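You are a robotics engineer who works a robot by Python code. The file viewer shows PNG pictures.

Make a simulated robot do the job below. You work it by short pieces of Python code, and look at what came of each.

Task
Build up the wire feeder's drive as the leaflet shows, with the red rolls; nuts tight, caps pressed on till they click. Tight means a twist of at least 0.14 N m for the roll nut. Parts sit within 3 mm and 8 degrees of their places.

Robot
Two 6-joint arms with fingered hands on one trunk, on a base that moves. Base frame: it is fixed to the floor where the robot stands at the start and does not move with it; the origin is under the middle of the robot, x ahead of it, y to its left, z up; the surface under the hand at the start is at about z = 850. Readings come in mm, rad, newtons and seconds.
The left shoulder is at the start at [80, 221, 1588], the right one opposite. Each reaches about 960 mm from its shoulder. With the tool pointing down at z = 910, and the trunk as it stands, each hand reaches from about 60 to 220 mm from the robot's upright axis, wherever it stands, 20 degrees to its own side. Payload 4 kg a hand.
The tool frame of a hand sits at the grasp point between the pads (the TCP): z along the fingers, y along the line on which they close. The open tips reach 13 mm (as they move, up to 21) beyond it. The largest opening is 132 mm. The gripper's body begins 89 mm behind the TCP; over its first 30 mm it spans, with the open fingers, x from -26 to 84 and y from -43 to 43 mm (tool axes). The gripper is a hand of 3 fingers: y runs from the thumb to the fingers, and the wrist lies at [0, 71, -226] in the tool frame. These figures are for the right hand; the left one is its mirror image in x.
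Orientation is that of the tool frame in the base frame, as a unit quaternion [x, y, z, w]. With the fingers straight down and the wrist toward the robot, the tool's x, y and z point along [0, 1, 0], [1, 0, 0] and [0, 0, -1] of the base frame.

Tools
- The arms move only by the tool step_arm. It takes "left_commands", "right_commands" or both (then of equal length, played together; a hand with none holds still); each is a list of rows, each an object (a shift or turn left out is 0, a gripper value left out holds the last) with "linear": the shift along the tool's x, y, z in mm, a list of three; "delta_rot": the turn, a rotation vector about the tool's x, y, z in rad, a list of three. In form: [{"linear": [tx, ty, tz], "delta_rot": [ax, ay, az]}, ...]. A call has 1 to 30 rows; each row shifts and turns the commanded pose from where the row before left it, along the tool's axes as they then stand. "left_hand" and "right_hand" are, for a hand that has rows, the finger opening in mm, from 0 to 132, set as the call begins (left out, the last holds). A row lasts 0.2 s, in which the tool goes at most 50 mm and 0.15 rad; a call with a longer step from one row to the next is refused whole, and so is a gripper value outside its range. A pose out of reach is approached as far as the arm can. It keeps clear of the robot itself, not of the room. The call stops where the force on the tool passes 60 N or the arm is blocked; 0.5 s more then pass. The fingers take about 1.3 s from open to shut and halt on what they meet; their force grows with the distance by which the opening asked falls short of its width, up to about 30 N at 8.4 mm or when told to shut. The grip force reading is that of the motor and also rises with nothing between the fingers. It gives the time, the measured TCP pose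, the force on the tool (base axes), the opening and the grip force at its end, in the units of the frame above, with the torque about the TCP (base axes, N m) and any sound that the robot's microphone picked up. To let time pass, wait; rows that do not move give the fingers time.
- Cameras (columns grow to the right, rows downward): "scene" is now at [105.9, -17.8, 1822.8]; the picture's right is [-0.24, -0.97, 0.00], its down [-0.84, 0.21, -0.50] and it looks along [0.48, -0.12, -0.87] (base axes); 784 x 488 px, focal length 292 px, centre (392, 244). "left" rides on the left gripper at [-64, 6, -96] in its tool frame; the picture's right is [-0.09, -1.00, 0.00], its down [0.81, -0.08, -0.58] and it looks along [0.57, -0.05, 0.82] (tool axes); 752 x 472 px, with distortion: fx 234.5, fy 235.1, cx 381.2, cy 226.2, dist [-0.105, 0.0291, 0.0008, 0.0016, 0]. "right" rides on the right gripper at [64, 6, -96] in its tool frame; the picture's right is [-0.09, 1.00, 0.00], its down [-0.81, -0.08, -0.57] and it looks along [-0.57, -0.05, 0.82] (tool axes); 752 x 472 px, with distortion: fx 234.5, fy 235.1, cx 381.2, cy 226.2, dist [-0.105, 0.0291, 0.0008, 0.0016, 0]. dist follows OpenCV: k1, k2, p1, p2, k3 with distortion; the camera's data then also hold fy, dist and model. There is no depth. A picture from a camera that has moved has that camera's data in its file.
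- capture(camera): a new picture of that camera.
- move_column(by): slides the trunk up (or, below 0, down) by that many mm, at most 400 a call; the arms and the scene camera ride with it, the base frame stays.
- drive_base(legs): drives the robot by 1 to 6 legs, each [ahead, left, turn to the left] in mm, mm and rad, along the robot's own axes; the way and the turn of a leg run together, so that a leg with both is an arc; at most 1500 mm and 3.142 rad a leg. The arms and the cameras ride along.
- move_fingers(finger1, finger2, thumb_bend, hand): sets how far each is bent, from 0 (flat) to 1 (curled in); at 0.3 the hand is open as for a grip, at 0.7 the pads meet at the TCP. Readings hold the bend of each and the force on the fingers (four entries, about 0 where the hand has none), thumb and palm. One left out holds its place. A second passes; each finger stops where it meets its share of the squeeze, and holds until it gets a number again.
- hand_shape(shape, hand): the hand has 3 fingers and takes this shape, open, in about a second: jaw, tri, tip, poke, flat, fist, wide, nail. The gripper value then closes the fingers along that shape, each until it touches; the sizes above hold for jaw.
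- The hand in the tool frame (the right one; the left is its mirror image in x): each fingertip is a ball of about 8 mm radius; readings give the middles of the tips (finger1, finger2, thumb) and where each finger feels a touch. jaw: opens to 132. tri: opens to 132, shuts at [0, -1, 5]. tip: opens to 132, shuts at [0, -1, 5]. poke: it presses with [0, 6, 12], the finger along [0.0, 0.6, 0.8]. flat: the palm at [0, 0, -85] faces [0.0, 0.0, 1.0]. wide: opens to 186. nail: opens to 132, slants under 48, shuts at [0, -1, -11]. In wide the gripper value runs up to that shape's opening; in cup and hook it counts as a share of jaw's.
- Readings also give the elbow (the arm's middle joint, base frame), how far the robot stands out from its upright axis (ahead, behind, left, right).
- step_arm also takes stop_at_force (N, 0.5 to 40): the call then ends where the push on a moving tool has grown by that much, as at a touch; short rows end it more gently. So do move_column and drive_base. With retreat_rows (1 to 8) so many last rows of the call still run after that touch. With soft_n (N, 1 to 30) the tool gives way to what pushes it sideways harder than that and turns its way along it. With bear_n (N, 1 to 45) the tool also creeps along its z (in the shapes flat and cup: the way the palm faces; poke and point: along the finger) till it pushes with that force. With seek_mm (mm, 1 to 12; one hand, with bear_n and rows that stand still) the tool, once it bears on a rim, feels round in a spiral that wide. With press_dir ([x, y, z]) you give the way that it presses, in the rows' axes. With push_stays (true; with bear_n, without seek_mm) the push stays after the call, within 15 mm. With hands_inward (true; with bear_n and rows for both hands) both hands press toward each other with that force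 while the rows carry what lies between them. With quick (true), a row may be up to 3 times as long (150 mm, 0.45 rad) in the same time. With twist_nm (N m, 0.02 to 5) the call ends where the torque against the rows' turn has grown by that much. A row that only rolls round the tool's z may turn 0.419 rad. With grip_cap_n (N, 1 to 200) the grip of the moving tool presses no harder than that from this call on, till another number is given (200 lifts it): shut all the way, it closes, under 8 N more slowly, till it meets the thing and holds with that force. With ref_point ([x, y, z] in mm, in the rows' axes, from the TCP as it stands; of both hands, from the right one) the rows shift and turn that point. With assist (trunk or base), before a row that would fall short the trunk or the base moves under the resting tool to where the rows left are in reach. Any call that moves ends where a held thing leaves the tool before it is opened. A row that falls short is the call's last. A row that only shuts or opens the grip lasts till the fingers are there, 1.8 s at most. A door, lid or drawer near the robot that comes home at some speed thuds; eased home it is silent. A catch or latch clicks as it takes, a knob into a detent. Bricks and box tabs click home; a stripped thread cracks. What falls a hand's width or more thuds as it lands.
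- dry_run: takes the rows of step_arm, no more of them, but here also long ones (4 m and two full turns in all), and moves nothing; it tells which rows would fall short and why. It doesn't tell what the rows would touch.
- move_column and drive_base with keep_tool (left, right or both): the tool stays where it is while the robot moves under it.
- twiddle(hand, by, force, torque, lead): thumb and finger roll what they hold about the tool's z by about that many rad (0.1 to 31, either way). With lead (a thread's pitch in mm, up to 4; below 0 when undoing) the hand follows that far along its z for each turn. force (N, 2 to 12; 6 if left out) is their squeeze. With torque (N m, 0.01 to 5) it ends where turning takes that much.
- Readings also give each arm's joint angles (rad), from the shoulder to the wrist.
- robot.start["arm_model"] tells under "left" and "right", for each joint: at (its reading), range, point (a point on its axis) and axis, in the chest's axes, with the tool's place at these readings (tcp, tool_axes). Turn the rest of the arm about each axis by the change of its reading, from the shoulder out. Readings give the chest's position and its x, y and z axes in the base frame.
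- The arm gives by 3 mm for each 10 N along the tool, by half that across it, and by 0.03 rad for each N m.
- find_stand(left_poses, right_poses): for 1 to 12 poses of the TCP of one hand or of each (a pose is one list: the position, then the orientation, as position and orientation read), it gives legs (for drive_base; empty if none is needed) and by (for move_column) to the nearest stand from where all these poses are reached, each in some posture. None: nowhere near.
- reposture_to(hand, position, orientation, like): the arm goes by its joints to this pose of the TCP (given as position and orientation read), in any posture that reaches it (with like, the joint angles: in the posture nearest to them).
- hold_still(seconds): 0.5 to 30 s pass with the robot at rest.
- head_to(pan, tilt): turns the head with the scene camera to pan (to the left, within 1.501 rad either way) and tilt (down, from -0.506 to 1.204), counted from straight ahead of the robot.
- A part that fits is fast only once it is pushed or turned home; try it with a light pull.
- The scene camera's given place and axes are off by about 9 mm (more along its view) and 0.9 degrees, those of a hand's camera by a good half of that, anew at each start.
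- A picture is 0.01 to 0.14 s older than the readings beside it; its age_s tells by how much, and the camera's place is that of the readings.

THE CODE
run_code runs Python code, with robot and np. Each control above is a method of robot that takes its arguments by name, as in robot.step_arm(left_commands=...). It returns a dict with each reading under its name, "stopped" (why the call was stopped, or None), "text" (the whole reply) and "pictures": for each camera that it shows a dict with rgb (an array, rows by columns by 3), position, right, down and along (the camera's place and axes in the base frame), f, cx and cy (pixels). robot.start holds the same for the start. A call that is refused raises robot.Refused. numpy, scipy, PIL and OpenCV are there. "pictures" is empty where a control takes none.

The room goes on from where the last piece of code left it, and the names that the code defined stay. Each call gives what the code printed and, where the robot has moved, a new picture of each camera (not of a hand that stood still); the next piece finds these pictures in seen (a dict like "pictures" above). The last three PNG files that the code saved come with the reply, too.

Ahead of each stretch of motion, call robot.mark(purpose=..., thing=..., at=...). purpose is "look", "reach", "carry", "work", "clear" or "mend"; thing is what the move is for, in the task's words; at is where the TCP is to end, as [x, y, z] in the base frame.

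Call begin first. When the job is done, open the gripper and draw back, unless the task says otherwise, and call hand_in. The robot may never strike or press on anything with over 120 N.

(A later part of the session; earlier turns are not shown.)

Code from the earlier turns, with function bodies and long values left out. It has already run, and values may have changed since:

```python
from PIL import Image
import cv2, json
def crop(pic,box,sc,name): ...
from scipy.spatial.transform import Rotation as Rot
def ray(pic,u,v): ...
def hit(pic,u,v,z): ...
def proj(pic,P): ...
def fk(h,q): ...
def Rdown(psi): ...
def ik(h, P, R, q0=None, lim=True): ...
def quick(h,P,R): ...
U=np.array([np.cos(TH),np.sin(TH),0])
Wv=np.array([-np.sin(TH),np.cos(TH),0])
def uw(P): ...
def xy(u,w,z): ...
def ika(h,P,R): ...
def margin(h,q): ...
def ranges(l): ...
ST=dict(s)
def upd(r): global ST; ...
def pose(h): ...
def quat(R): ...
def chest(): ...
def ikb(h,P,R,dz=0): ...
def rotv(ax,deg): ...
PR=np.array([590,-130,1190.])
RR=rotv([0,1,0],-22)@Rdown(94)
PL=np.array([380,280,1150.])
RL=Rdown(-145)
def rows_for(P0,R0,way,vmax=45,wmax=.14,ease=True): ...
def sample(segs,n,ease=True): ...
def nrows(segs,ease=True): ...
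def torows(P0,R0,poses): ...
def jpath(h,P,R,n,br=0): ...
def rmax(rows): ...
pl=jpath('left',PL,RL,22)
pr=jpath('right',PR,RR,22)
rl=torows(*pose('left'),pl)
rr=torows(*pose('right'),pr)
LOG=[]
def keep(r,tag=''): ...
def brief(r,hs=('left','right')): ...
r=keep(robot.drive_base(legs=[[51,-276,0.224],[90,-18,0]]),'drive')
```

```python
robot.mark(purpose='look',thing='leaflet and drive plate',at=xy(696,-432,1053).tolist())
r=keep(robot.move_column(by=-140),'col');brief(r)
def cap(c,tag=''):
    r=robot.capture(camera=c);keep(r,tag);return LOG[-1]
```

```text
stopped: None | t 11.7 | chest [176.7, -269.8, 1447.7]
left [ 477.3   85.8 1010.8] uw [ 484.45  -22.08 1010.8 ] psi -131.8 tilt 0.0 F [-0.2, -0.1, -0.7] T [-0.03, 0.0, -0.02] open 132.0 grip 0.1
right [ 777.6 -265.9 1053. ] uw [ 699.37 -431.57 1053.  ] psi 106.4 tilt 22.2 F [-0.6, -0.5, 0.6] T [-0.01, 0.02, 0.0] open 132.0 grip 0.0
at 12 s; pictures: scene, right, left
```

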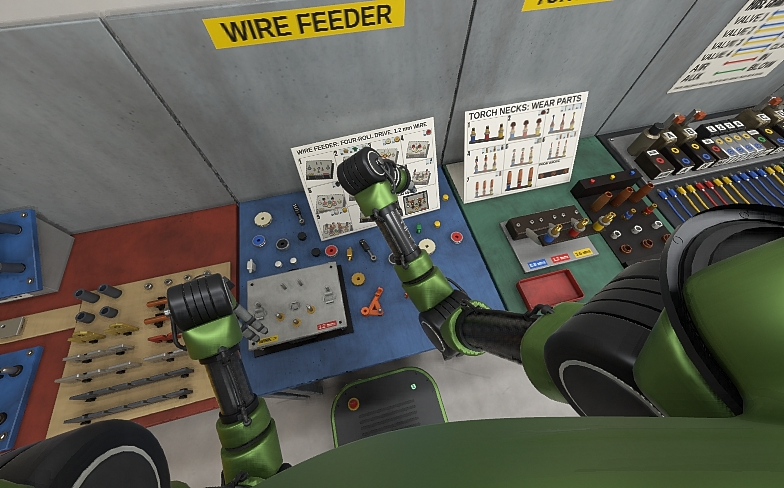

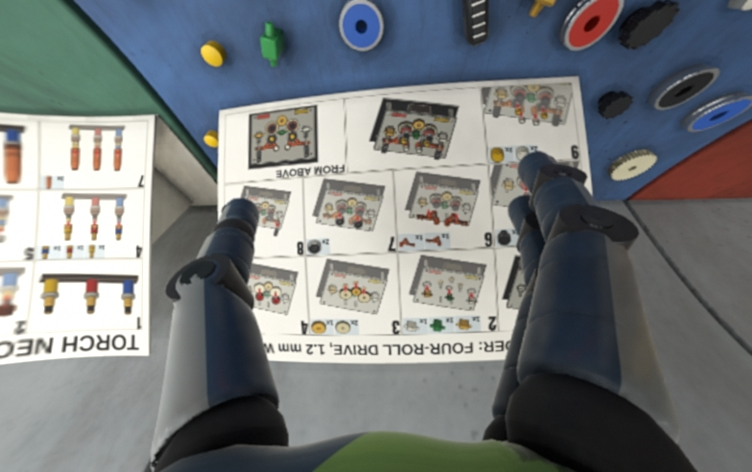

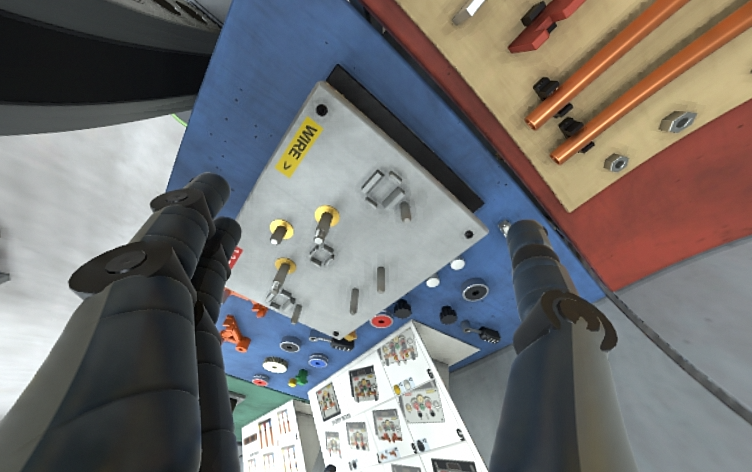

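```python
def last(c): return [d for d in LOG if d['cam']==c][-1]
def tri(obs):
    A=np.zeros((3,3));b=np.zeros(3);L=[]
    for pic,u,v in obs:
        o,d=ray(pic,u,v);M=np.eye(3)-np.outer(d,d);A+=M;b+=M@o;L.append((o,M))
    X=np.linalg.solve(A,b);return X,[round(float(np.linalg.norm(M@(X-o))),2) for o,M in L]
def plane_img(pic,O,ex,ey,w,h,sc):
    xs,ys=np.meshgrid((np.arange(int(w*sc))+.5)/sc,(np.arange(int(h*sc))+.5)/sc)
    P=np.array(O)+xs[...,None]*ex+ys[...,None]*ey-pic['position']
    z=P@pic['along'];x=P@pic['right']/z;y=P@pic['down']/z
    if 'dist' in pic:
        k1,k2,p1,p2,k3=pic['dist'];r2=x*x+y*y;f=1+k1*r2+k2*r2*r2+k3*r2**3
        x,y=x*f+2*p1*x*y+p2*(r2+2*x*x),y*f+p1*(r2+2*y*y)+2*p2*x*y
    u=x*pic['f']+pic['cx'];v=y*pic.get('fy',pic['f'])+pic['cy'];u[z<=0]=-10
    return cv2.remap(pic['rgb'],u.astype('f4'),v.astype('f4'),cv2.INTER_CUBIC)
Rs=[d for d in LOG if d['cam']=='right'];print([d['tag'] for d in Rs])
BR=tri([(Rs[0],252,169),(Rs[1],255,62),(Rs[2],219,109)]);BL=tri([(Rs[0],428,117),(Rs[1],531,31),(Rs[2],579,76)]);TR=tri([(Rs[0],266,296),(Rs[1],255,251)])
for x in(BR,BL,TR):print(x,uw(x[0]))
ex=BR[0]-BL[0];LW=np.linalg.norm(ex);ex/=LW;ey=BR[0]-TR[0];ey-=ex*(ey@ex);LH=np.linalg.norm(ey);ey/=LH;LO=BL[0]-ey*LH;print(LW,LH)
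Image.fromarray(plane_img(Rs[2],LO,ex,ey,LW,LH,3.6)).save('a.png')
Image.fromarray(plane_img(Rs[1],LO,ex,ey,LW,LH,3.)).save('b.png')
crop(last('left'),(220,60,520,350),4,'c.png')
```

```text
[]
Traceback (most recent call last):
  File "code11", line 18, in <module>
    BR=tri([(Rs[0],252,169),(Rs[1],255,62),(Rs[2],219,109)]);BL=tri([(Rs[0],428,117),(Rs[1],531,31),(Rs[2],579,76)]);TR=tri([(Rs[0],266,296),(Rs[1],255,251)])
             ~~^^^
IndexError: list index out of range
at 12 s; pictures: none, as the robot has not moved
```

```python
import os
print(os.listdir('.'), seen.keys(), len(LOG))
def grab(tag=''):
    for c,pc in seen.items():
        if any(d['cam']==c and np.array_equal(d['rgb'],pc['rgb']) for d in LOG[-12:]): continue
        d=dict(pc);d['cam']=c;d['tag']=tag
        if c in('left','right'): d['P'],d['R']=pose(c)
        LOG.append(d)
grab('col');print([(d['cam'],d['tag']) for d in LOG])
print({k:v for k,v in last('right').items() if k!='rgb'})
```

```text
['now.json', '.link', '.new', 'a.png', '.mark', 'c.png', '.shown', 'printed.txt', 'pics', 'b.png'] dict_keys(['scene', 'right', 'left']) 0
[('scene', 'col'), ('right', 'col'), ('left', 'col')]
{'position': array([ 683.6, -284.6, 1120. ]), 'right': array([-0.2 ,  0.98,  0.  ]), 'down': array([0.53, 0.1 , 0.84]), 'along': array([ 0.82,  0.17, -0.54]), 'f': 234.5, 'cx': 381.2, 'cy': 226.2, 'fy': 235.1, 'dist': array([-0.1 ,  0.03,  0.  ,  0.  ,  0.  ]), 'model': 'radial', 'age_s': 0.038, 'cam': 'right', 'tag': 'col', 'P': array([ 777.6, -265.9, 1053. ]), 'R': array([[-0.89, -0.28,  0.37],
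       [-0.27,  0.96,  0.08],
       [-0.38, -0.03, -0.93]])}
at 12 s; pictures: none, as the robot has not moved
```

```python
fs=sorted(os.listdir('pics'));print(fs)
im=Image.open('pics/'+[f for f in fs if 'right' in f and f.endswith('png')][-1]);print(im.info)
```

```text
['000_left.json', '000_left.png', '000_right.json', '000_right.png', '000_scene.json', '000_scene.png', '001_left.json', '001_left.png', '001_right.json', '001_right.png', '001_scene.json', '001_scene.png', '003_left.json', '003_left.png', '003_right.json', '003_right.png', '003_scene.json', '003_scene.png', '005_left.json', '005_left.png', '005_right.json', '005_right.png', '005_scene.json', '005_scene.png', '007_left.json', '007_left.png', '007_right.json', '007_right.png', '007_scene.json', '007_scene.png', '009_left.json', '009_left.png', '009_right.json', '009_right.png', '009_scene.json', '009_scene.png', '011_left.json', '011_left.png', '011_right.json', '011_right.png', '011_scene.json', '011_scene.png']
{}
at 12 s; pictures: none, as the robot has not moved
```

```python
def load(n,c):
    d=json.load(open(f'pics/{n:03d}_{c}.json'));d={k:(np.array(v,float) if isinstance(v,list) else v) for k,v in d.items()}
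    d['rgb']=np.array(Image.open(f'pics/{n:03d}_{c}.png').convert('RGB'));d['cam']=c;d['tag']=str(n);return d
print(open('pics/011_right.json').read())
for n in(0,1,3,5,7,9,11):print(n,load(n,'right')['position'],load(n,'left')['position'])
```

```text
{"position": [683.6, -284.6, 1120.0], "right": [-0.1976, 0.9803, 0.0041], "down": [0.5303, 0.1034, 0.8415], "along": [0.8245, 0.1684, -0.5403], "f": 234.5, "cx": 381.2, "cy": 226.2, "fy": 235.1, "dist": [-0.105, 0.0291, 0.0008, 0.0016, 0], "model": "radial", "age_s": 0.038}
0 [ 469.8 -546.6 1081.1] [ 449.   529.6 1084.1]
1 [ 469.8 -546.6 1081.1] [ 449.   529.6 1084.1]
3 [ 469.8 -546.6 1081.1] [ 449.   529.6 1084.1]
5 [ 469.8 -546.6 1081.1] [ 449.   529.6 1084.1]
7 [ 493.3 -128.6 1256.6] [ 336.2  327.2 1247.7]
9 [ 681.  -285.  1258.5] [ 426.   123.7 1248.3]
11 [ 683.6 -284.6 1120. ] [ 427.   123.1 1108.1]
at 12 s; pictures: none, as the robot has not moved
```

```python
Rs=[load(n,'right') for n in(7,9,11)];Ls=[load(n,'left') for n in(7,9,11)]
BR=tri([(Rs[0],252,169),(Rs[1],255,62),(Rs[2],219,109)]);BL=tri([(Rs[0],428,117),(Rs[1],531,31),(Rs[2],579,76)]);TR=tri([(Rs[0],266,296),(Rs[1],255,251)])
for x in(BR,BL,TR):print(x,uw(x[0]))
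ex=BR[0]-BL[0];LW=np.linalg.norm(ex);ex/=LW;ey=BR[0]-TR[0];ey-=ex*(ey@ex);LH=np.linalg.norm(ey);ey/=LH;LO=BL[0]-ey*LH;print(LW,LH)
LEX,LEY=ex,ey
Image.fromarray(plane_img(Rs[2],LO,ex,ey,LW,LH,3.6)).save('a.png')
Image.fromarray(plane_img(Rs[1],LO,ex,ey,LW,LH,3.)).save('b.png')
crop(last('left'),(220,60,520,350),4,'c.png')
```

```text
(array([ 875.81, -456.93,  836.21]), [3.2, 1.94, 3.96]) [ 752.82 -639.61  836.21]
(array([746.76, -44.47, 848.42]), [1.12, 2.82, 2.14]) [ 718.35 -208.8   848.42]
(array([1016.35, -408.48, 1105.21]), [0.37, 0.37]) [ 900.59 -623.5  1105.21]
432.35402998649664 307.1110864969044
at 12 s; pictures: a.png, b.png, c.png
```

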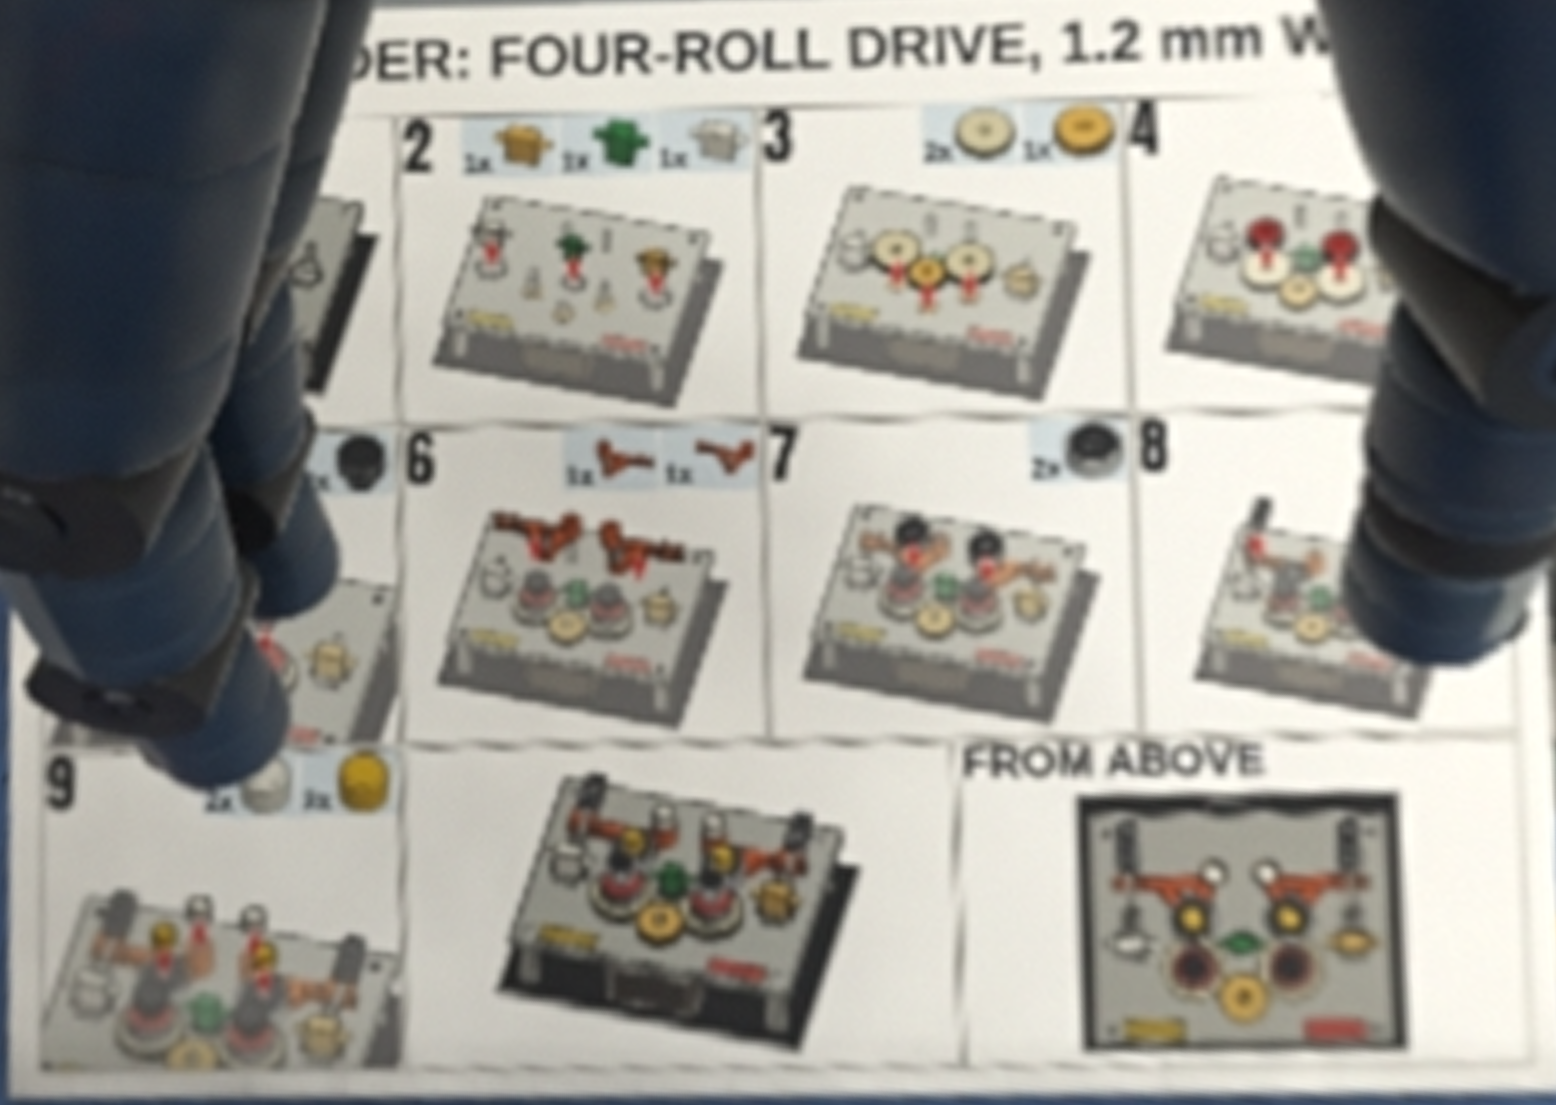

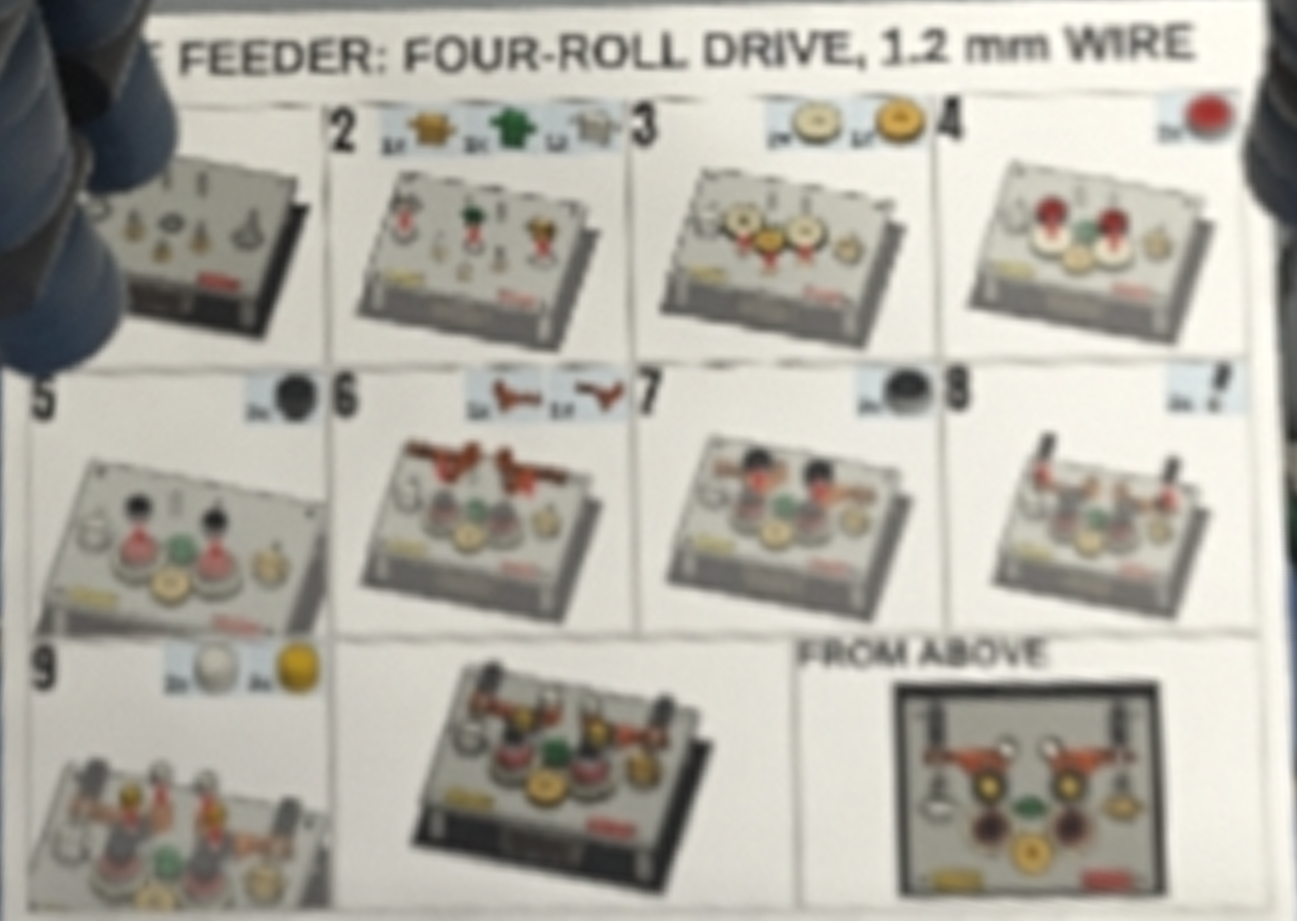

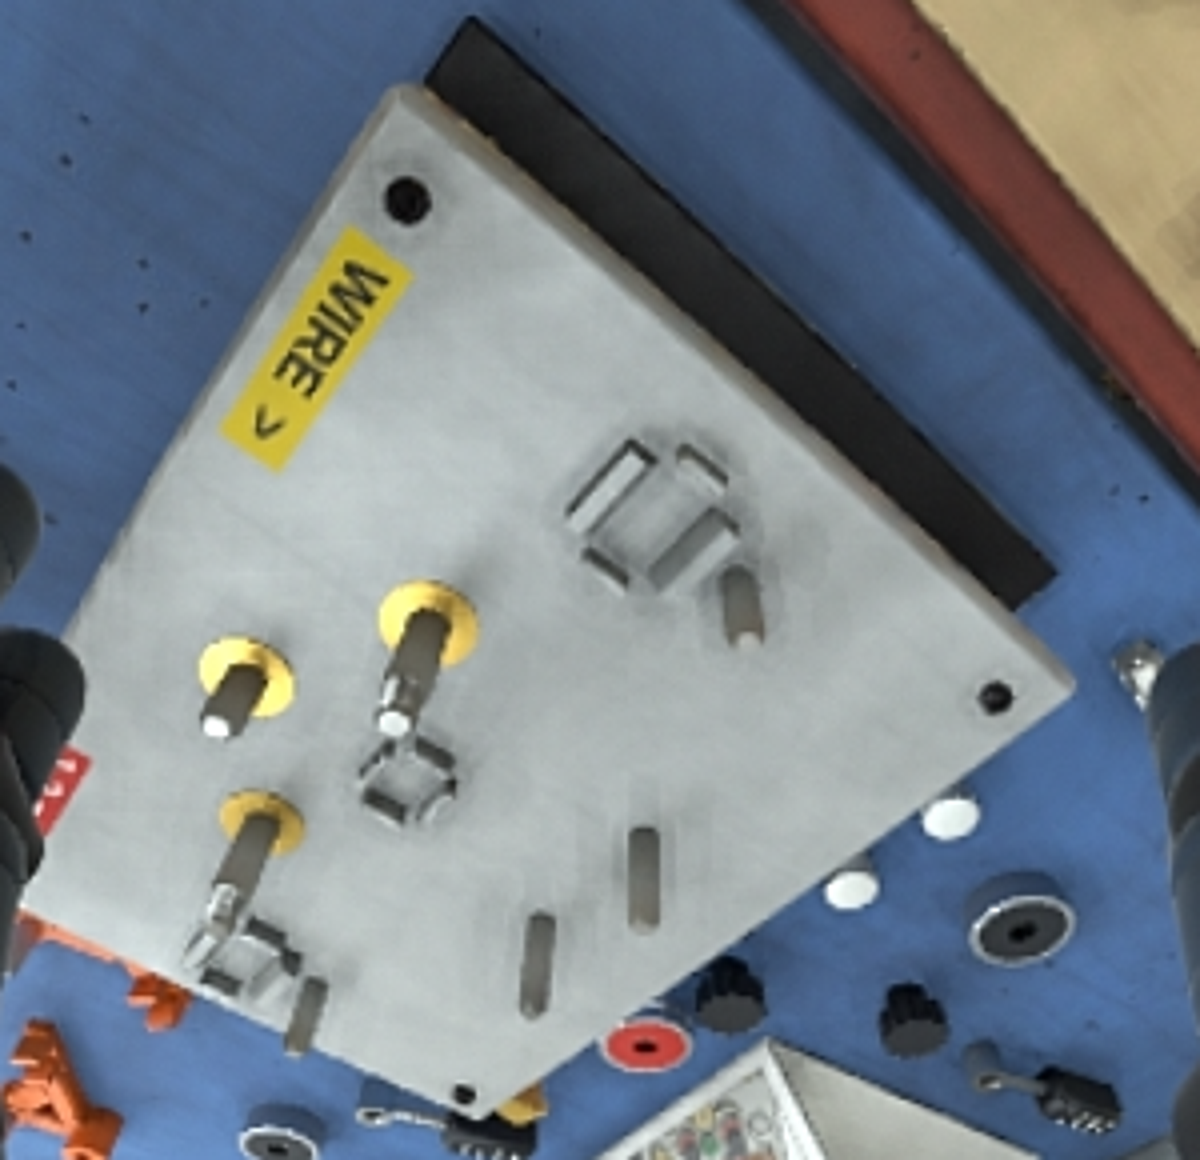

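```python
def sharp(im,s=3,a=1.0):
    g=cv2.GaussianBlur(im,(0,0),s);return cv2.addWeighted(im,1+a,g,-a,0)
A=sharp(plane_img(Rs[2],LO+ex*290+ey*210,ex,ey,110,90,8),8,1.2)
B=sharp(plane_img(Rs[2],LO+ex*108+ey*25,ex,ey,110,90,8),8,1.2)
C=sharp(plane_img(Rs[2],LO+ex*135+ey*208,ex,ey,110,90,8),8,1.2)
D=sharp(plane_img(Rs[2],LO+ex*108+ey*115,ex,ey,110,90,8),8,1.2)
Image.fromarray(np.vstack([np.hstack([A,B]),np.hstack([C,D])])).save('a.png')
def cr(pic,u,v,hw,sc,rot=False):
    im=pic['rgb'];M=np.array([[sc,0,hw*sc-u*sc],[0,sc,hw*sc-v*sc]],float)
    return cv2.warpAffine(im,M,(int(2*hw*sc),int(2*hw*sc)),flags=cv2.INTER_CUBIC)
Image.fromarray(np.vstack([np.hstack([cr(Rs[2],272,45,35,7),cr(Rs[0],563,70,35,7),cr(Rs[0],375,92,35,7)]),np.hstack([cr(Ls[1],476,187,35,7),cr(Rs[0],225,30,35,7),cr(Rs[0],342,100,35,7)])])).save('b.png')
```

```text
at 12 s; pictures: a.png, b.png
```

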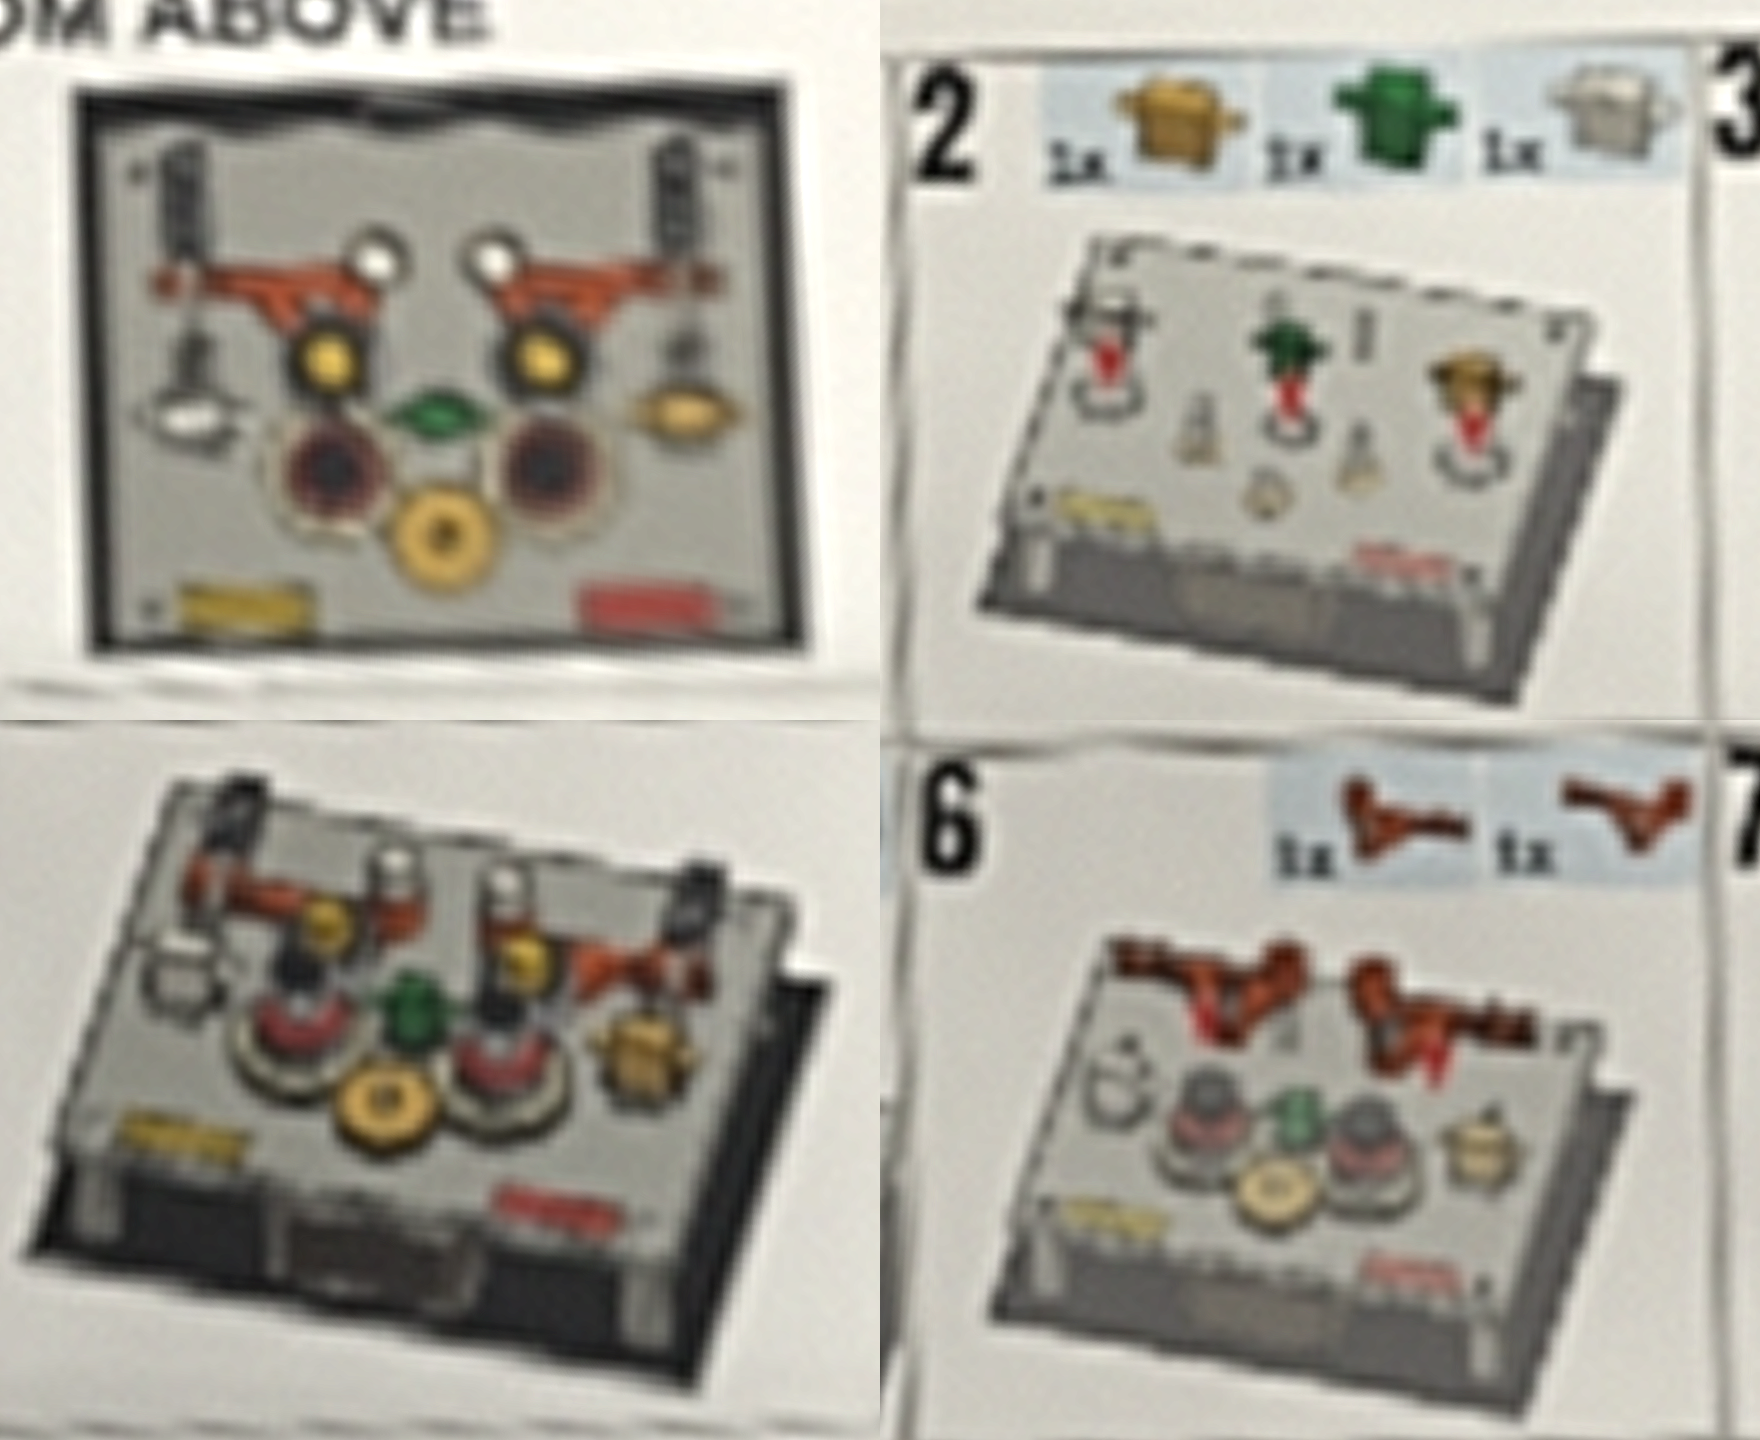

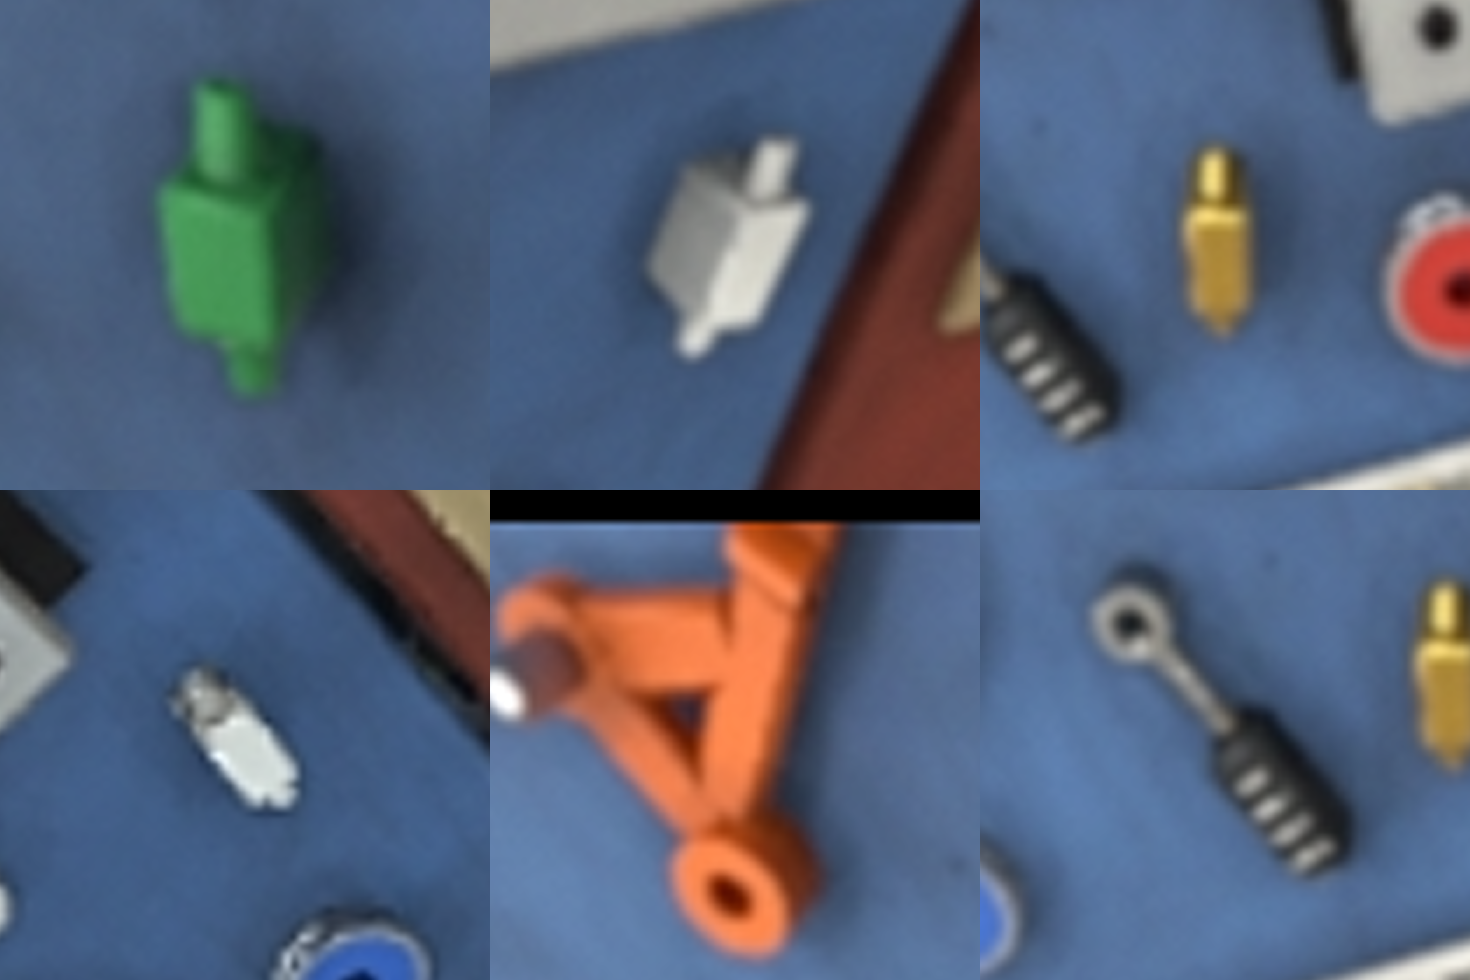

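```python
Ss=[load(n,'scene') for n in(0,9,11)]
def c11(a,b): return (220+(a+.5)/4-.5,60+(b+.5)/4-.5)
crop(Ls[1],(245,55,525,355),4,'a.png')
for nm,o in dict(scrNL=[(Ls[2],*c11(408,200)),(Ls[1],348.5,95)],scrFL=[(Ls[2],*c11(995,698)),(Ls[1],438.5,177.5),(Rs[0],594,15)],scrFR=[(Ls[2],*c11(462,1093)),(Ls[1],348.5,263),(Rs[0],406.5,62)],
   red=[(Ls[2],*c11(646,1047)),(Ls[1],381,264),(Rs[0],410,98),(Rs[2],592,23)],blackL=[(Ls[2],*c11(1023,932)),(Ls[1],453.5,237.5),(Rs[0],494,113),(Rs[1],610,44)]).items():
    X,e=tri(o);print(nm,uw(X),e)
def top(pic,u0,u1,w0,w1,z,sc): return plane_img(pic,xy(u1,w1,z),-Wv,-U,w1-w0,u1-u0,sc)
Image.fromarray(top(Rs[0],480,920,-720,60,865,2)).save('b.png')
Image.fromarray(top(Ls[1],400,920,-720,60,865,2)).save('c.png')
```

```text
scrNL [430.06 -19.63 937.55] [1.72, 1.72]
scrFL [586.35 -21.27 937.59] [2.21, 5.67, 7.44]
scrFR [ 583.43 -232.01  944.09] [1.23, 7.11, 7.18]
red [ 669.17 -242.57  878.63] [5.9, 8.22, 12.51, 7.34]
blackL [728.28 -96.12 879.44] [6.33, 10.16, 9.83, 8.64]
at 12 s; pictures: a.png, b.png, c.png
```

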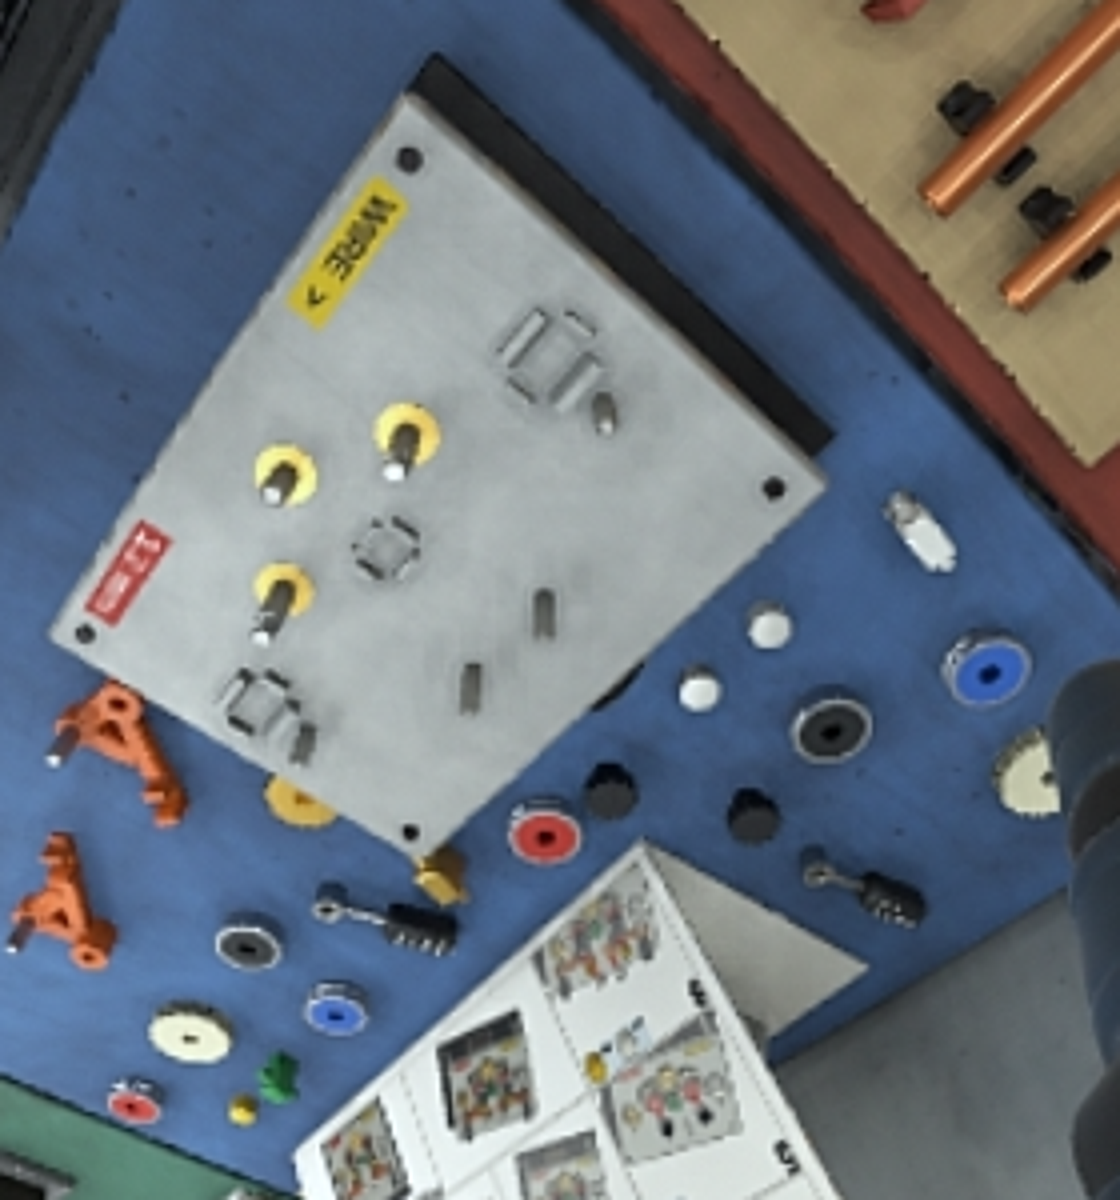

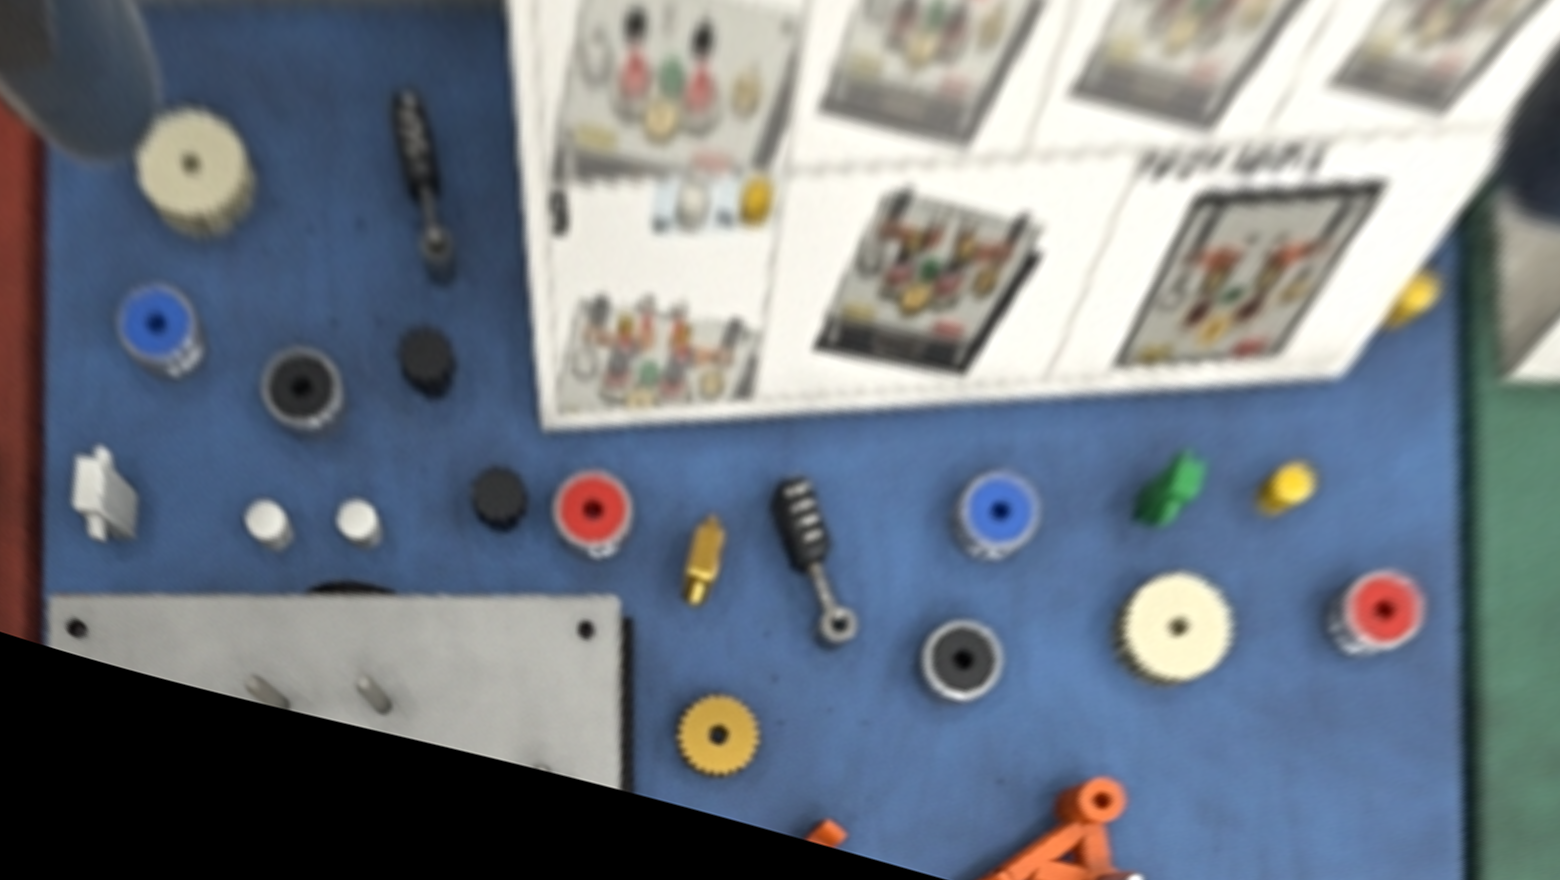

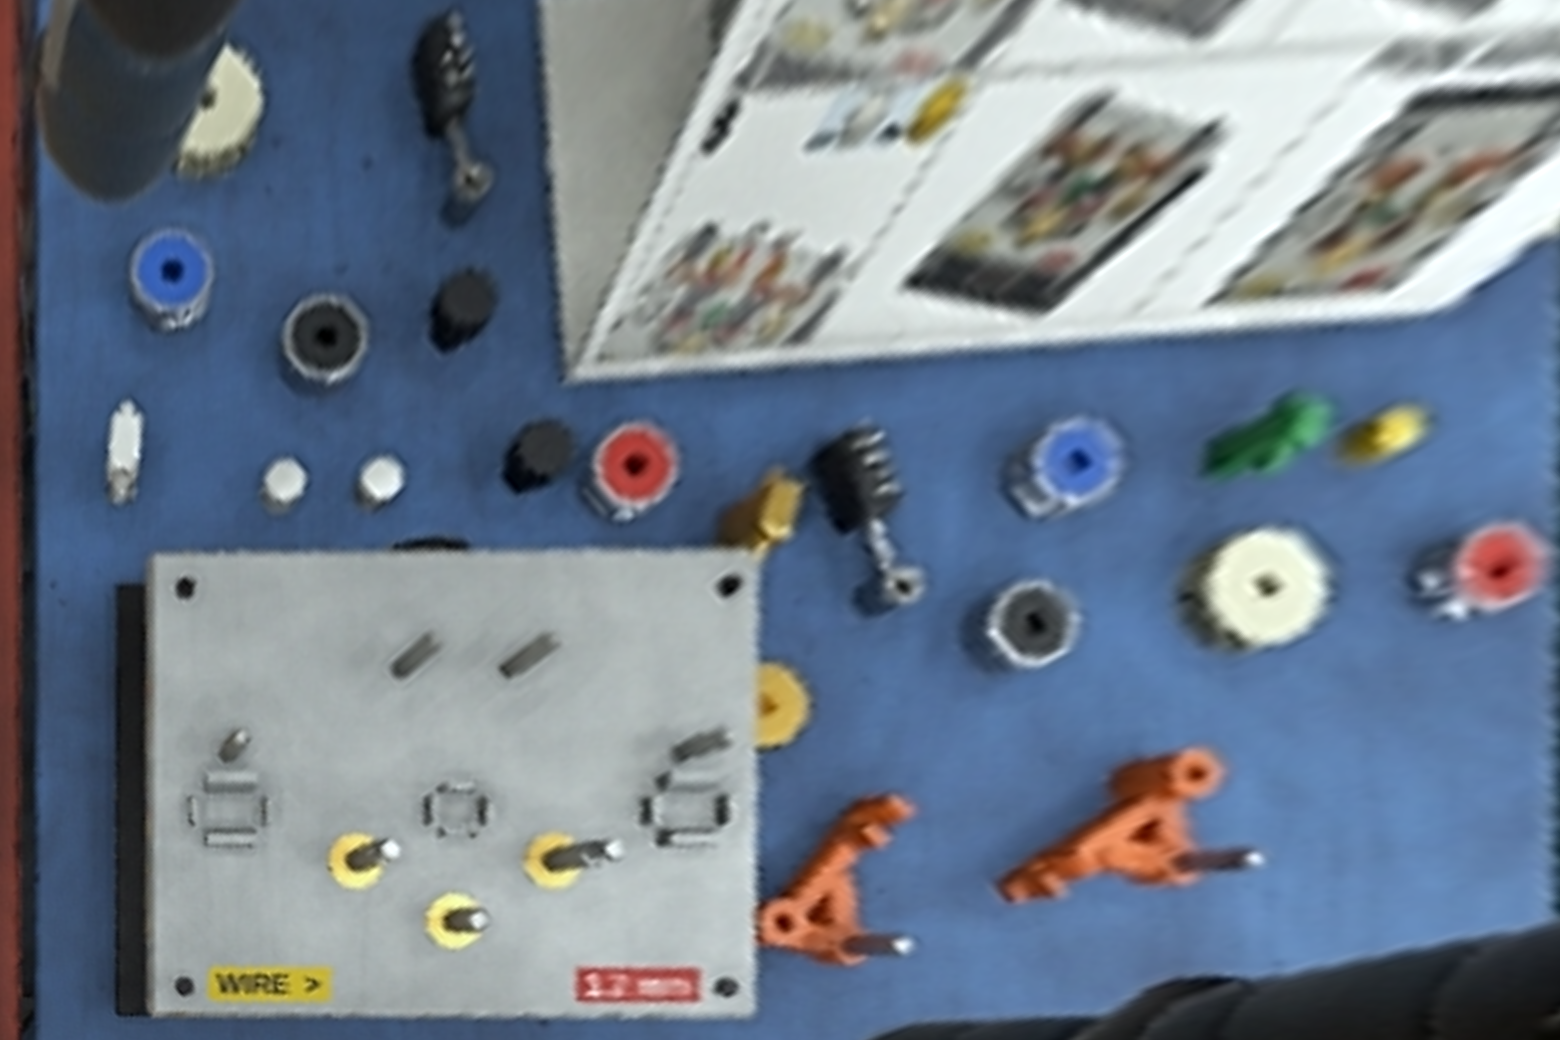

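```python
from scipy.sparse import lil_matrix
PIC={}
for n in (0,7,9,11):
    for c in('left','right','scene'):
        d=load(n,c);d['stand']=0 if n<9 else 1;PIC[f'{c[0]}{n}']=d
def projv(pic,P):
    P=np.atleast_2d(P)-pic['position'];z=P@pic['along'];x=P@pic['right']/z;y=P@pic['down']/z
    if 'dist' in pic:
        k1,k2,p1,p2,k3=pic['dist'];r2=x*x+y*y;f=1+k1*r2+k2*r2*r2
        x,y=x*f+2*p1*x*y+p2*(r2+2*x*x),y*f+p1*(r2+2*y*y)+2*p2*x*y
    return np.stack([x*pic['f']+pic['cx'],y*pic.get('fy',pic['f'])+pic['cy']],1)
CAL={c:np.zeros(6) for c in('left','right','scene')};STD={};PER={}
def corr(pic,cal=None,std=None,per=None):
    cal=CAL[pic['cam']] if cal is None else cal
    if std is None: std=STD.get(pic.get('stand'),np.zeros(3))
    A=np.stack([pic['right'],pic['down'],pic['along']],1);u_,_,v_=np.linalg.svd(A);A=u_@v_
    o=pic['position']+A@cal[:3];A=A@Rot.from_rotvec(cal[3:]).as_matrix()
    if per is not None: o=o+per[:3];A=Rot.from_rotvec(per[3:]).as_matrix()@A
    Rz=Rot.from_rotvec([0,0,std[2]]).as_matrix();c0=np.array([600,-100,0.]);o=Rz@(o-c0)+c0+[std[0],std[1],0];A=Rz@A
    d=dict(pic);d.update(position=o,right=A[:,0],down=A[:,1],along=A[:,2]);return d
PLANES=dict(table=(xy(960,450,860),-Wv,-U,1500,640,1.2),plate=(xy(610,10,935),-Wv,-U,270,210,2.5),leaf=(LO,LEX,LEY,LW,LH,2.),wall=(xy(972,700,1550),-Wv,np.array([0,0,-1.]),2000,690,.6))
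sift=cv2.SIFT_create(contrastThreshold=0.02)
def feats(pic,pl):
    O,e1,e2,w,h,sc=PLANES[pl];im=plane_img(corr(pic),O,e1,e2,w,h,sc);g=cv2.cvtColor(im,cv2.COLOR_RGB2GRAY)
    m=cv2.erode((im.sum(2)>0).astype('u1'),np.ones((15,15)))
    kp,de=sift.detectAndCompute(g,m)
    if de is None: return None
    q=(np.array([k.pt for k in kp])+.5)/sc;P=O+q[:,:1]*e1+q[:,1:]*e2
    return q,de,projv(corr(pic),P),np.array([k.size for k in kp])/sc
FE={}
def match(a,b,pl,gate=40):
    for k in(a,b):
        if (k,pl) not in FE: FE[k,pl]=feats(PIC[k],pl)
    A,B=FE[a,pl],FE[b,pl]
    if A is None or B is None or len(A[0])<8 or len(B[0])<8: return []
    D=np.linalg.norm(A[1][:,None]-B[1][None],axis=2) if len(A[1])*len(B[1])<4e5 else np.sqrt(np.maximum((A[1]**2).sum(1)[:,None]+(B[1]**2).sum(1)[None]-2*A[1]@B[1].T,0))
    D[np.linalg.norm(A[0][:,None]-B[0][None],axis=2)>gate]=1e3
    o=np.argsort(D,1)[:,:2];i=np.arange(len(D));d1=D[i,o[:,0]];d2=D[i,o[:,1]]
    ok=(d1<230)&(d1<.75*d2)&(D.argmin(0)[o[:,0]]==i)&(A[3]<25)
    i=i[ok];j=o[ok,0]
    if len(i)<6: return []
    H,inl=cv2.findHomography(A[0][i],B[0][j],cv2.RANSAC,{'table':5,'plate':1.5,'leaf':1.5,'wall':4}[pl])
    if H is None or inl.sum()<6: return []
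    inl=inl[:,0]>0
    return [((a,pl,x),A[2][x],(b,pl,y),B[2][y]) for x,y in zip(i[inl],j[inl])]
keys=[k for k in PIC if k!='s7'];MT=[]
for pl in PLANES:
    for ia,a in enumerate(keys):
        for b in keys[ia+1:]:
            m=match(a,b,pl);MT+=m
            if m:print(pl,a,b,len(m),end=' | ')
```

```text
table s0 l7 28 | table s0 r7 50 | table s0 l9 39 | table s0 r9 7 | table s0 s9 130 | table s0 l11 18 | table s0 r11 10 | table s0 s11 129 | table l7 r7 6 | table l7 l9 34 | table l7 s9 14 | table l7 l11 28 | table l7 s11 11 | table r7 l9 14 | table r7 r9 37 | table r7 s9 52 | table r7 r11 45 | table r7 s11 34 | table l9 s9 15 | table l9 l11 60 | table l9 s11 23 | table r9 s9 14 | table r9 r11 121 | table r9 s11 12 | table s9 l11 9 | table s9 r11 23 | table s9 s11 303 | table l11 s11 7 | table r11 s11 20 | plate s0 l9 6 | plate s0 s9 11 | plate s0 s11 6 | plate l7 l9 11 | plate l7 l11 13 | plate l9 s9 6 | plate l9 l11 19 | plate l9 s11 7 | plate s9 s11 17 | leaf s0 l7 59 | leaf s0 r7 149 | leaf s0 l9 177 | leaf s0 r9 167 | leaf s0 s9 106 | leaf s0 l11 92 | leaf s0 r11 119 | leaf s0 s11 71 | leaf l7 r7 71 | leaf l7 l9 103 | leaf l7 r9 60 | leaf l7 s9 20 | leaf l7 l11 69 | leaf l7 r11 32 | leaf l7 s11 12 | leaf r7 l9 188 | leaf r7 r9 285 | leaf r7 s9 66 | leaf r7 l11 79 | leaf r7 r11 152 | leaf r7 s11 38 | leaf l9 r9 199 | leaf l9 s9 59 | leaf l9 l11 141 | leaf l9 r11 133 | leaf l9 s11 55 | leaf r9 s9 95 | leaf r9 l11 129 | leaf r9 r11 386 | leaf r9 s11 64 | leaf s9 l11 52 | leaf s9 r11 43 | leaf s9 s11 72 | leaf l11 r11 102 | leaf l11 s11 39 | leaf r11 s11 57 | wall s0 l7 7 | wall s0 r7 71 | wall s0 r9 29 | wall s0 s9 193 | wall s0 r11 13 | wall s0 s11 220 | wall l7 l9 12 | wall r7 r9 11 | wall r7 s9 12 | wall r7 s11 25 | wall l9 r11 8 | wall r9 s9 10 | wall r9 s11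 19 | wall s9 s11 294 |
at 12 s; pictures: none, as the robot has not moved
```

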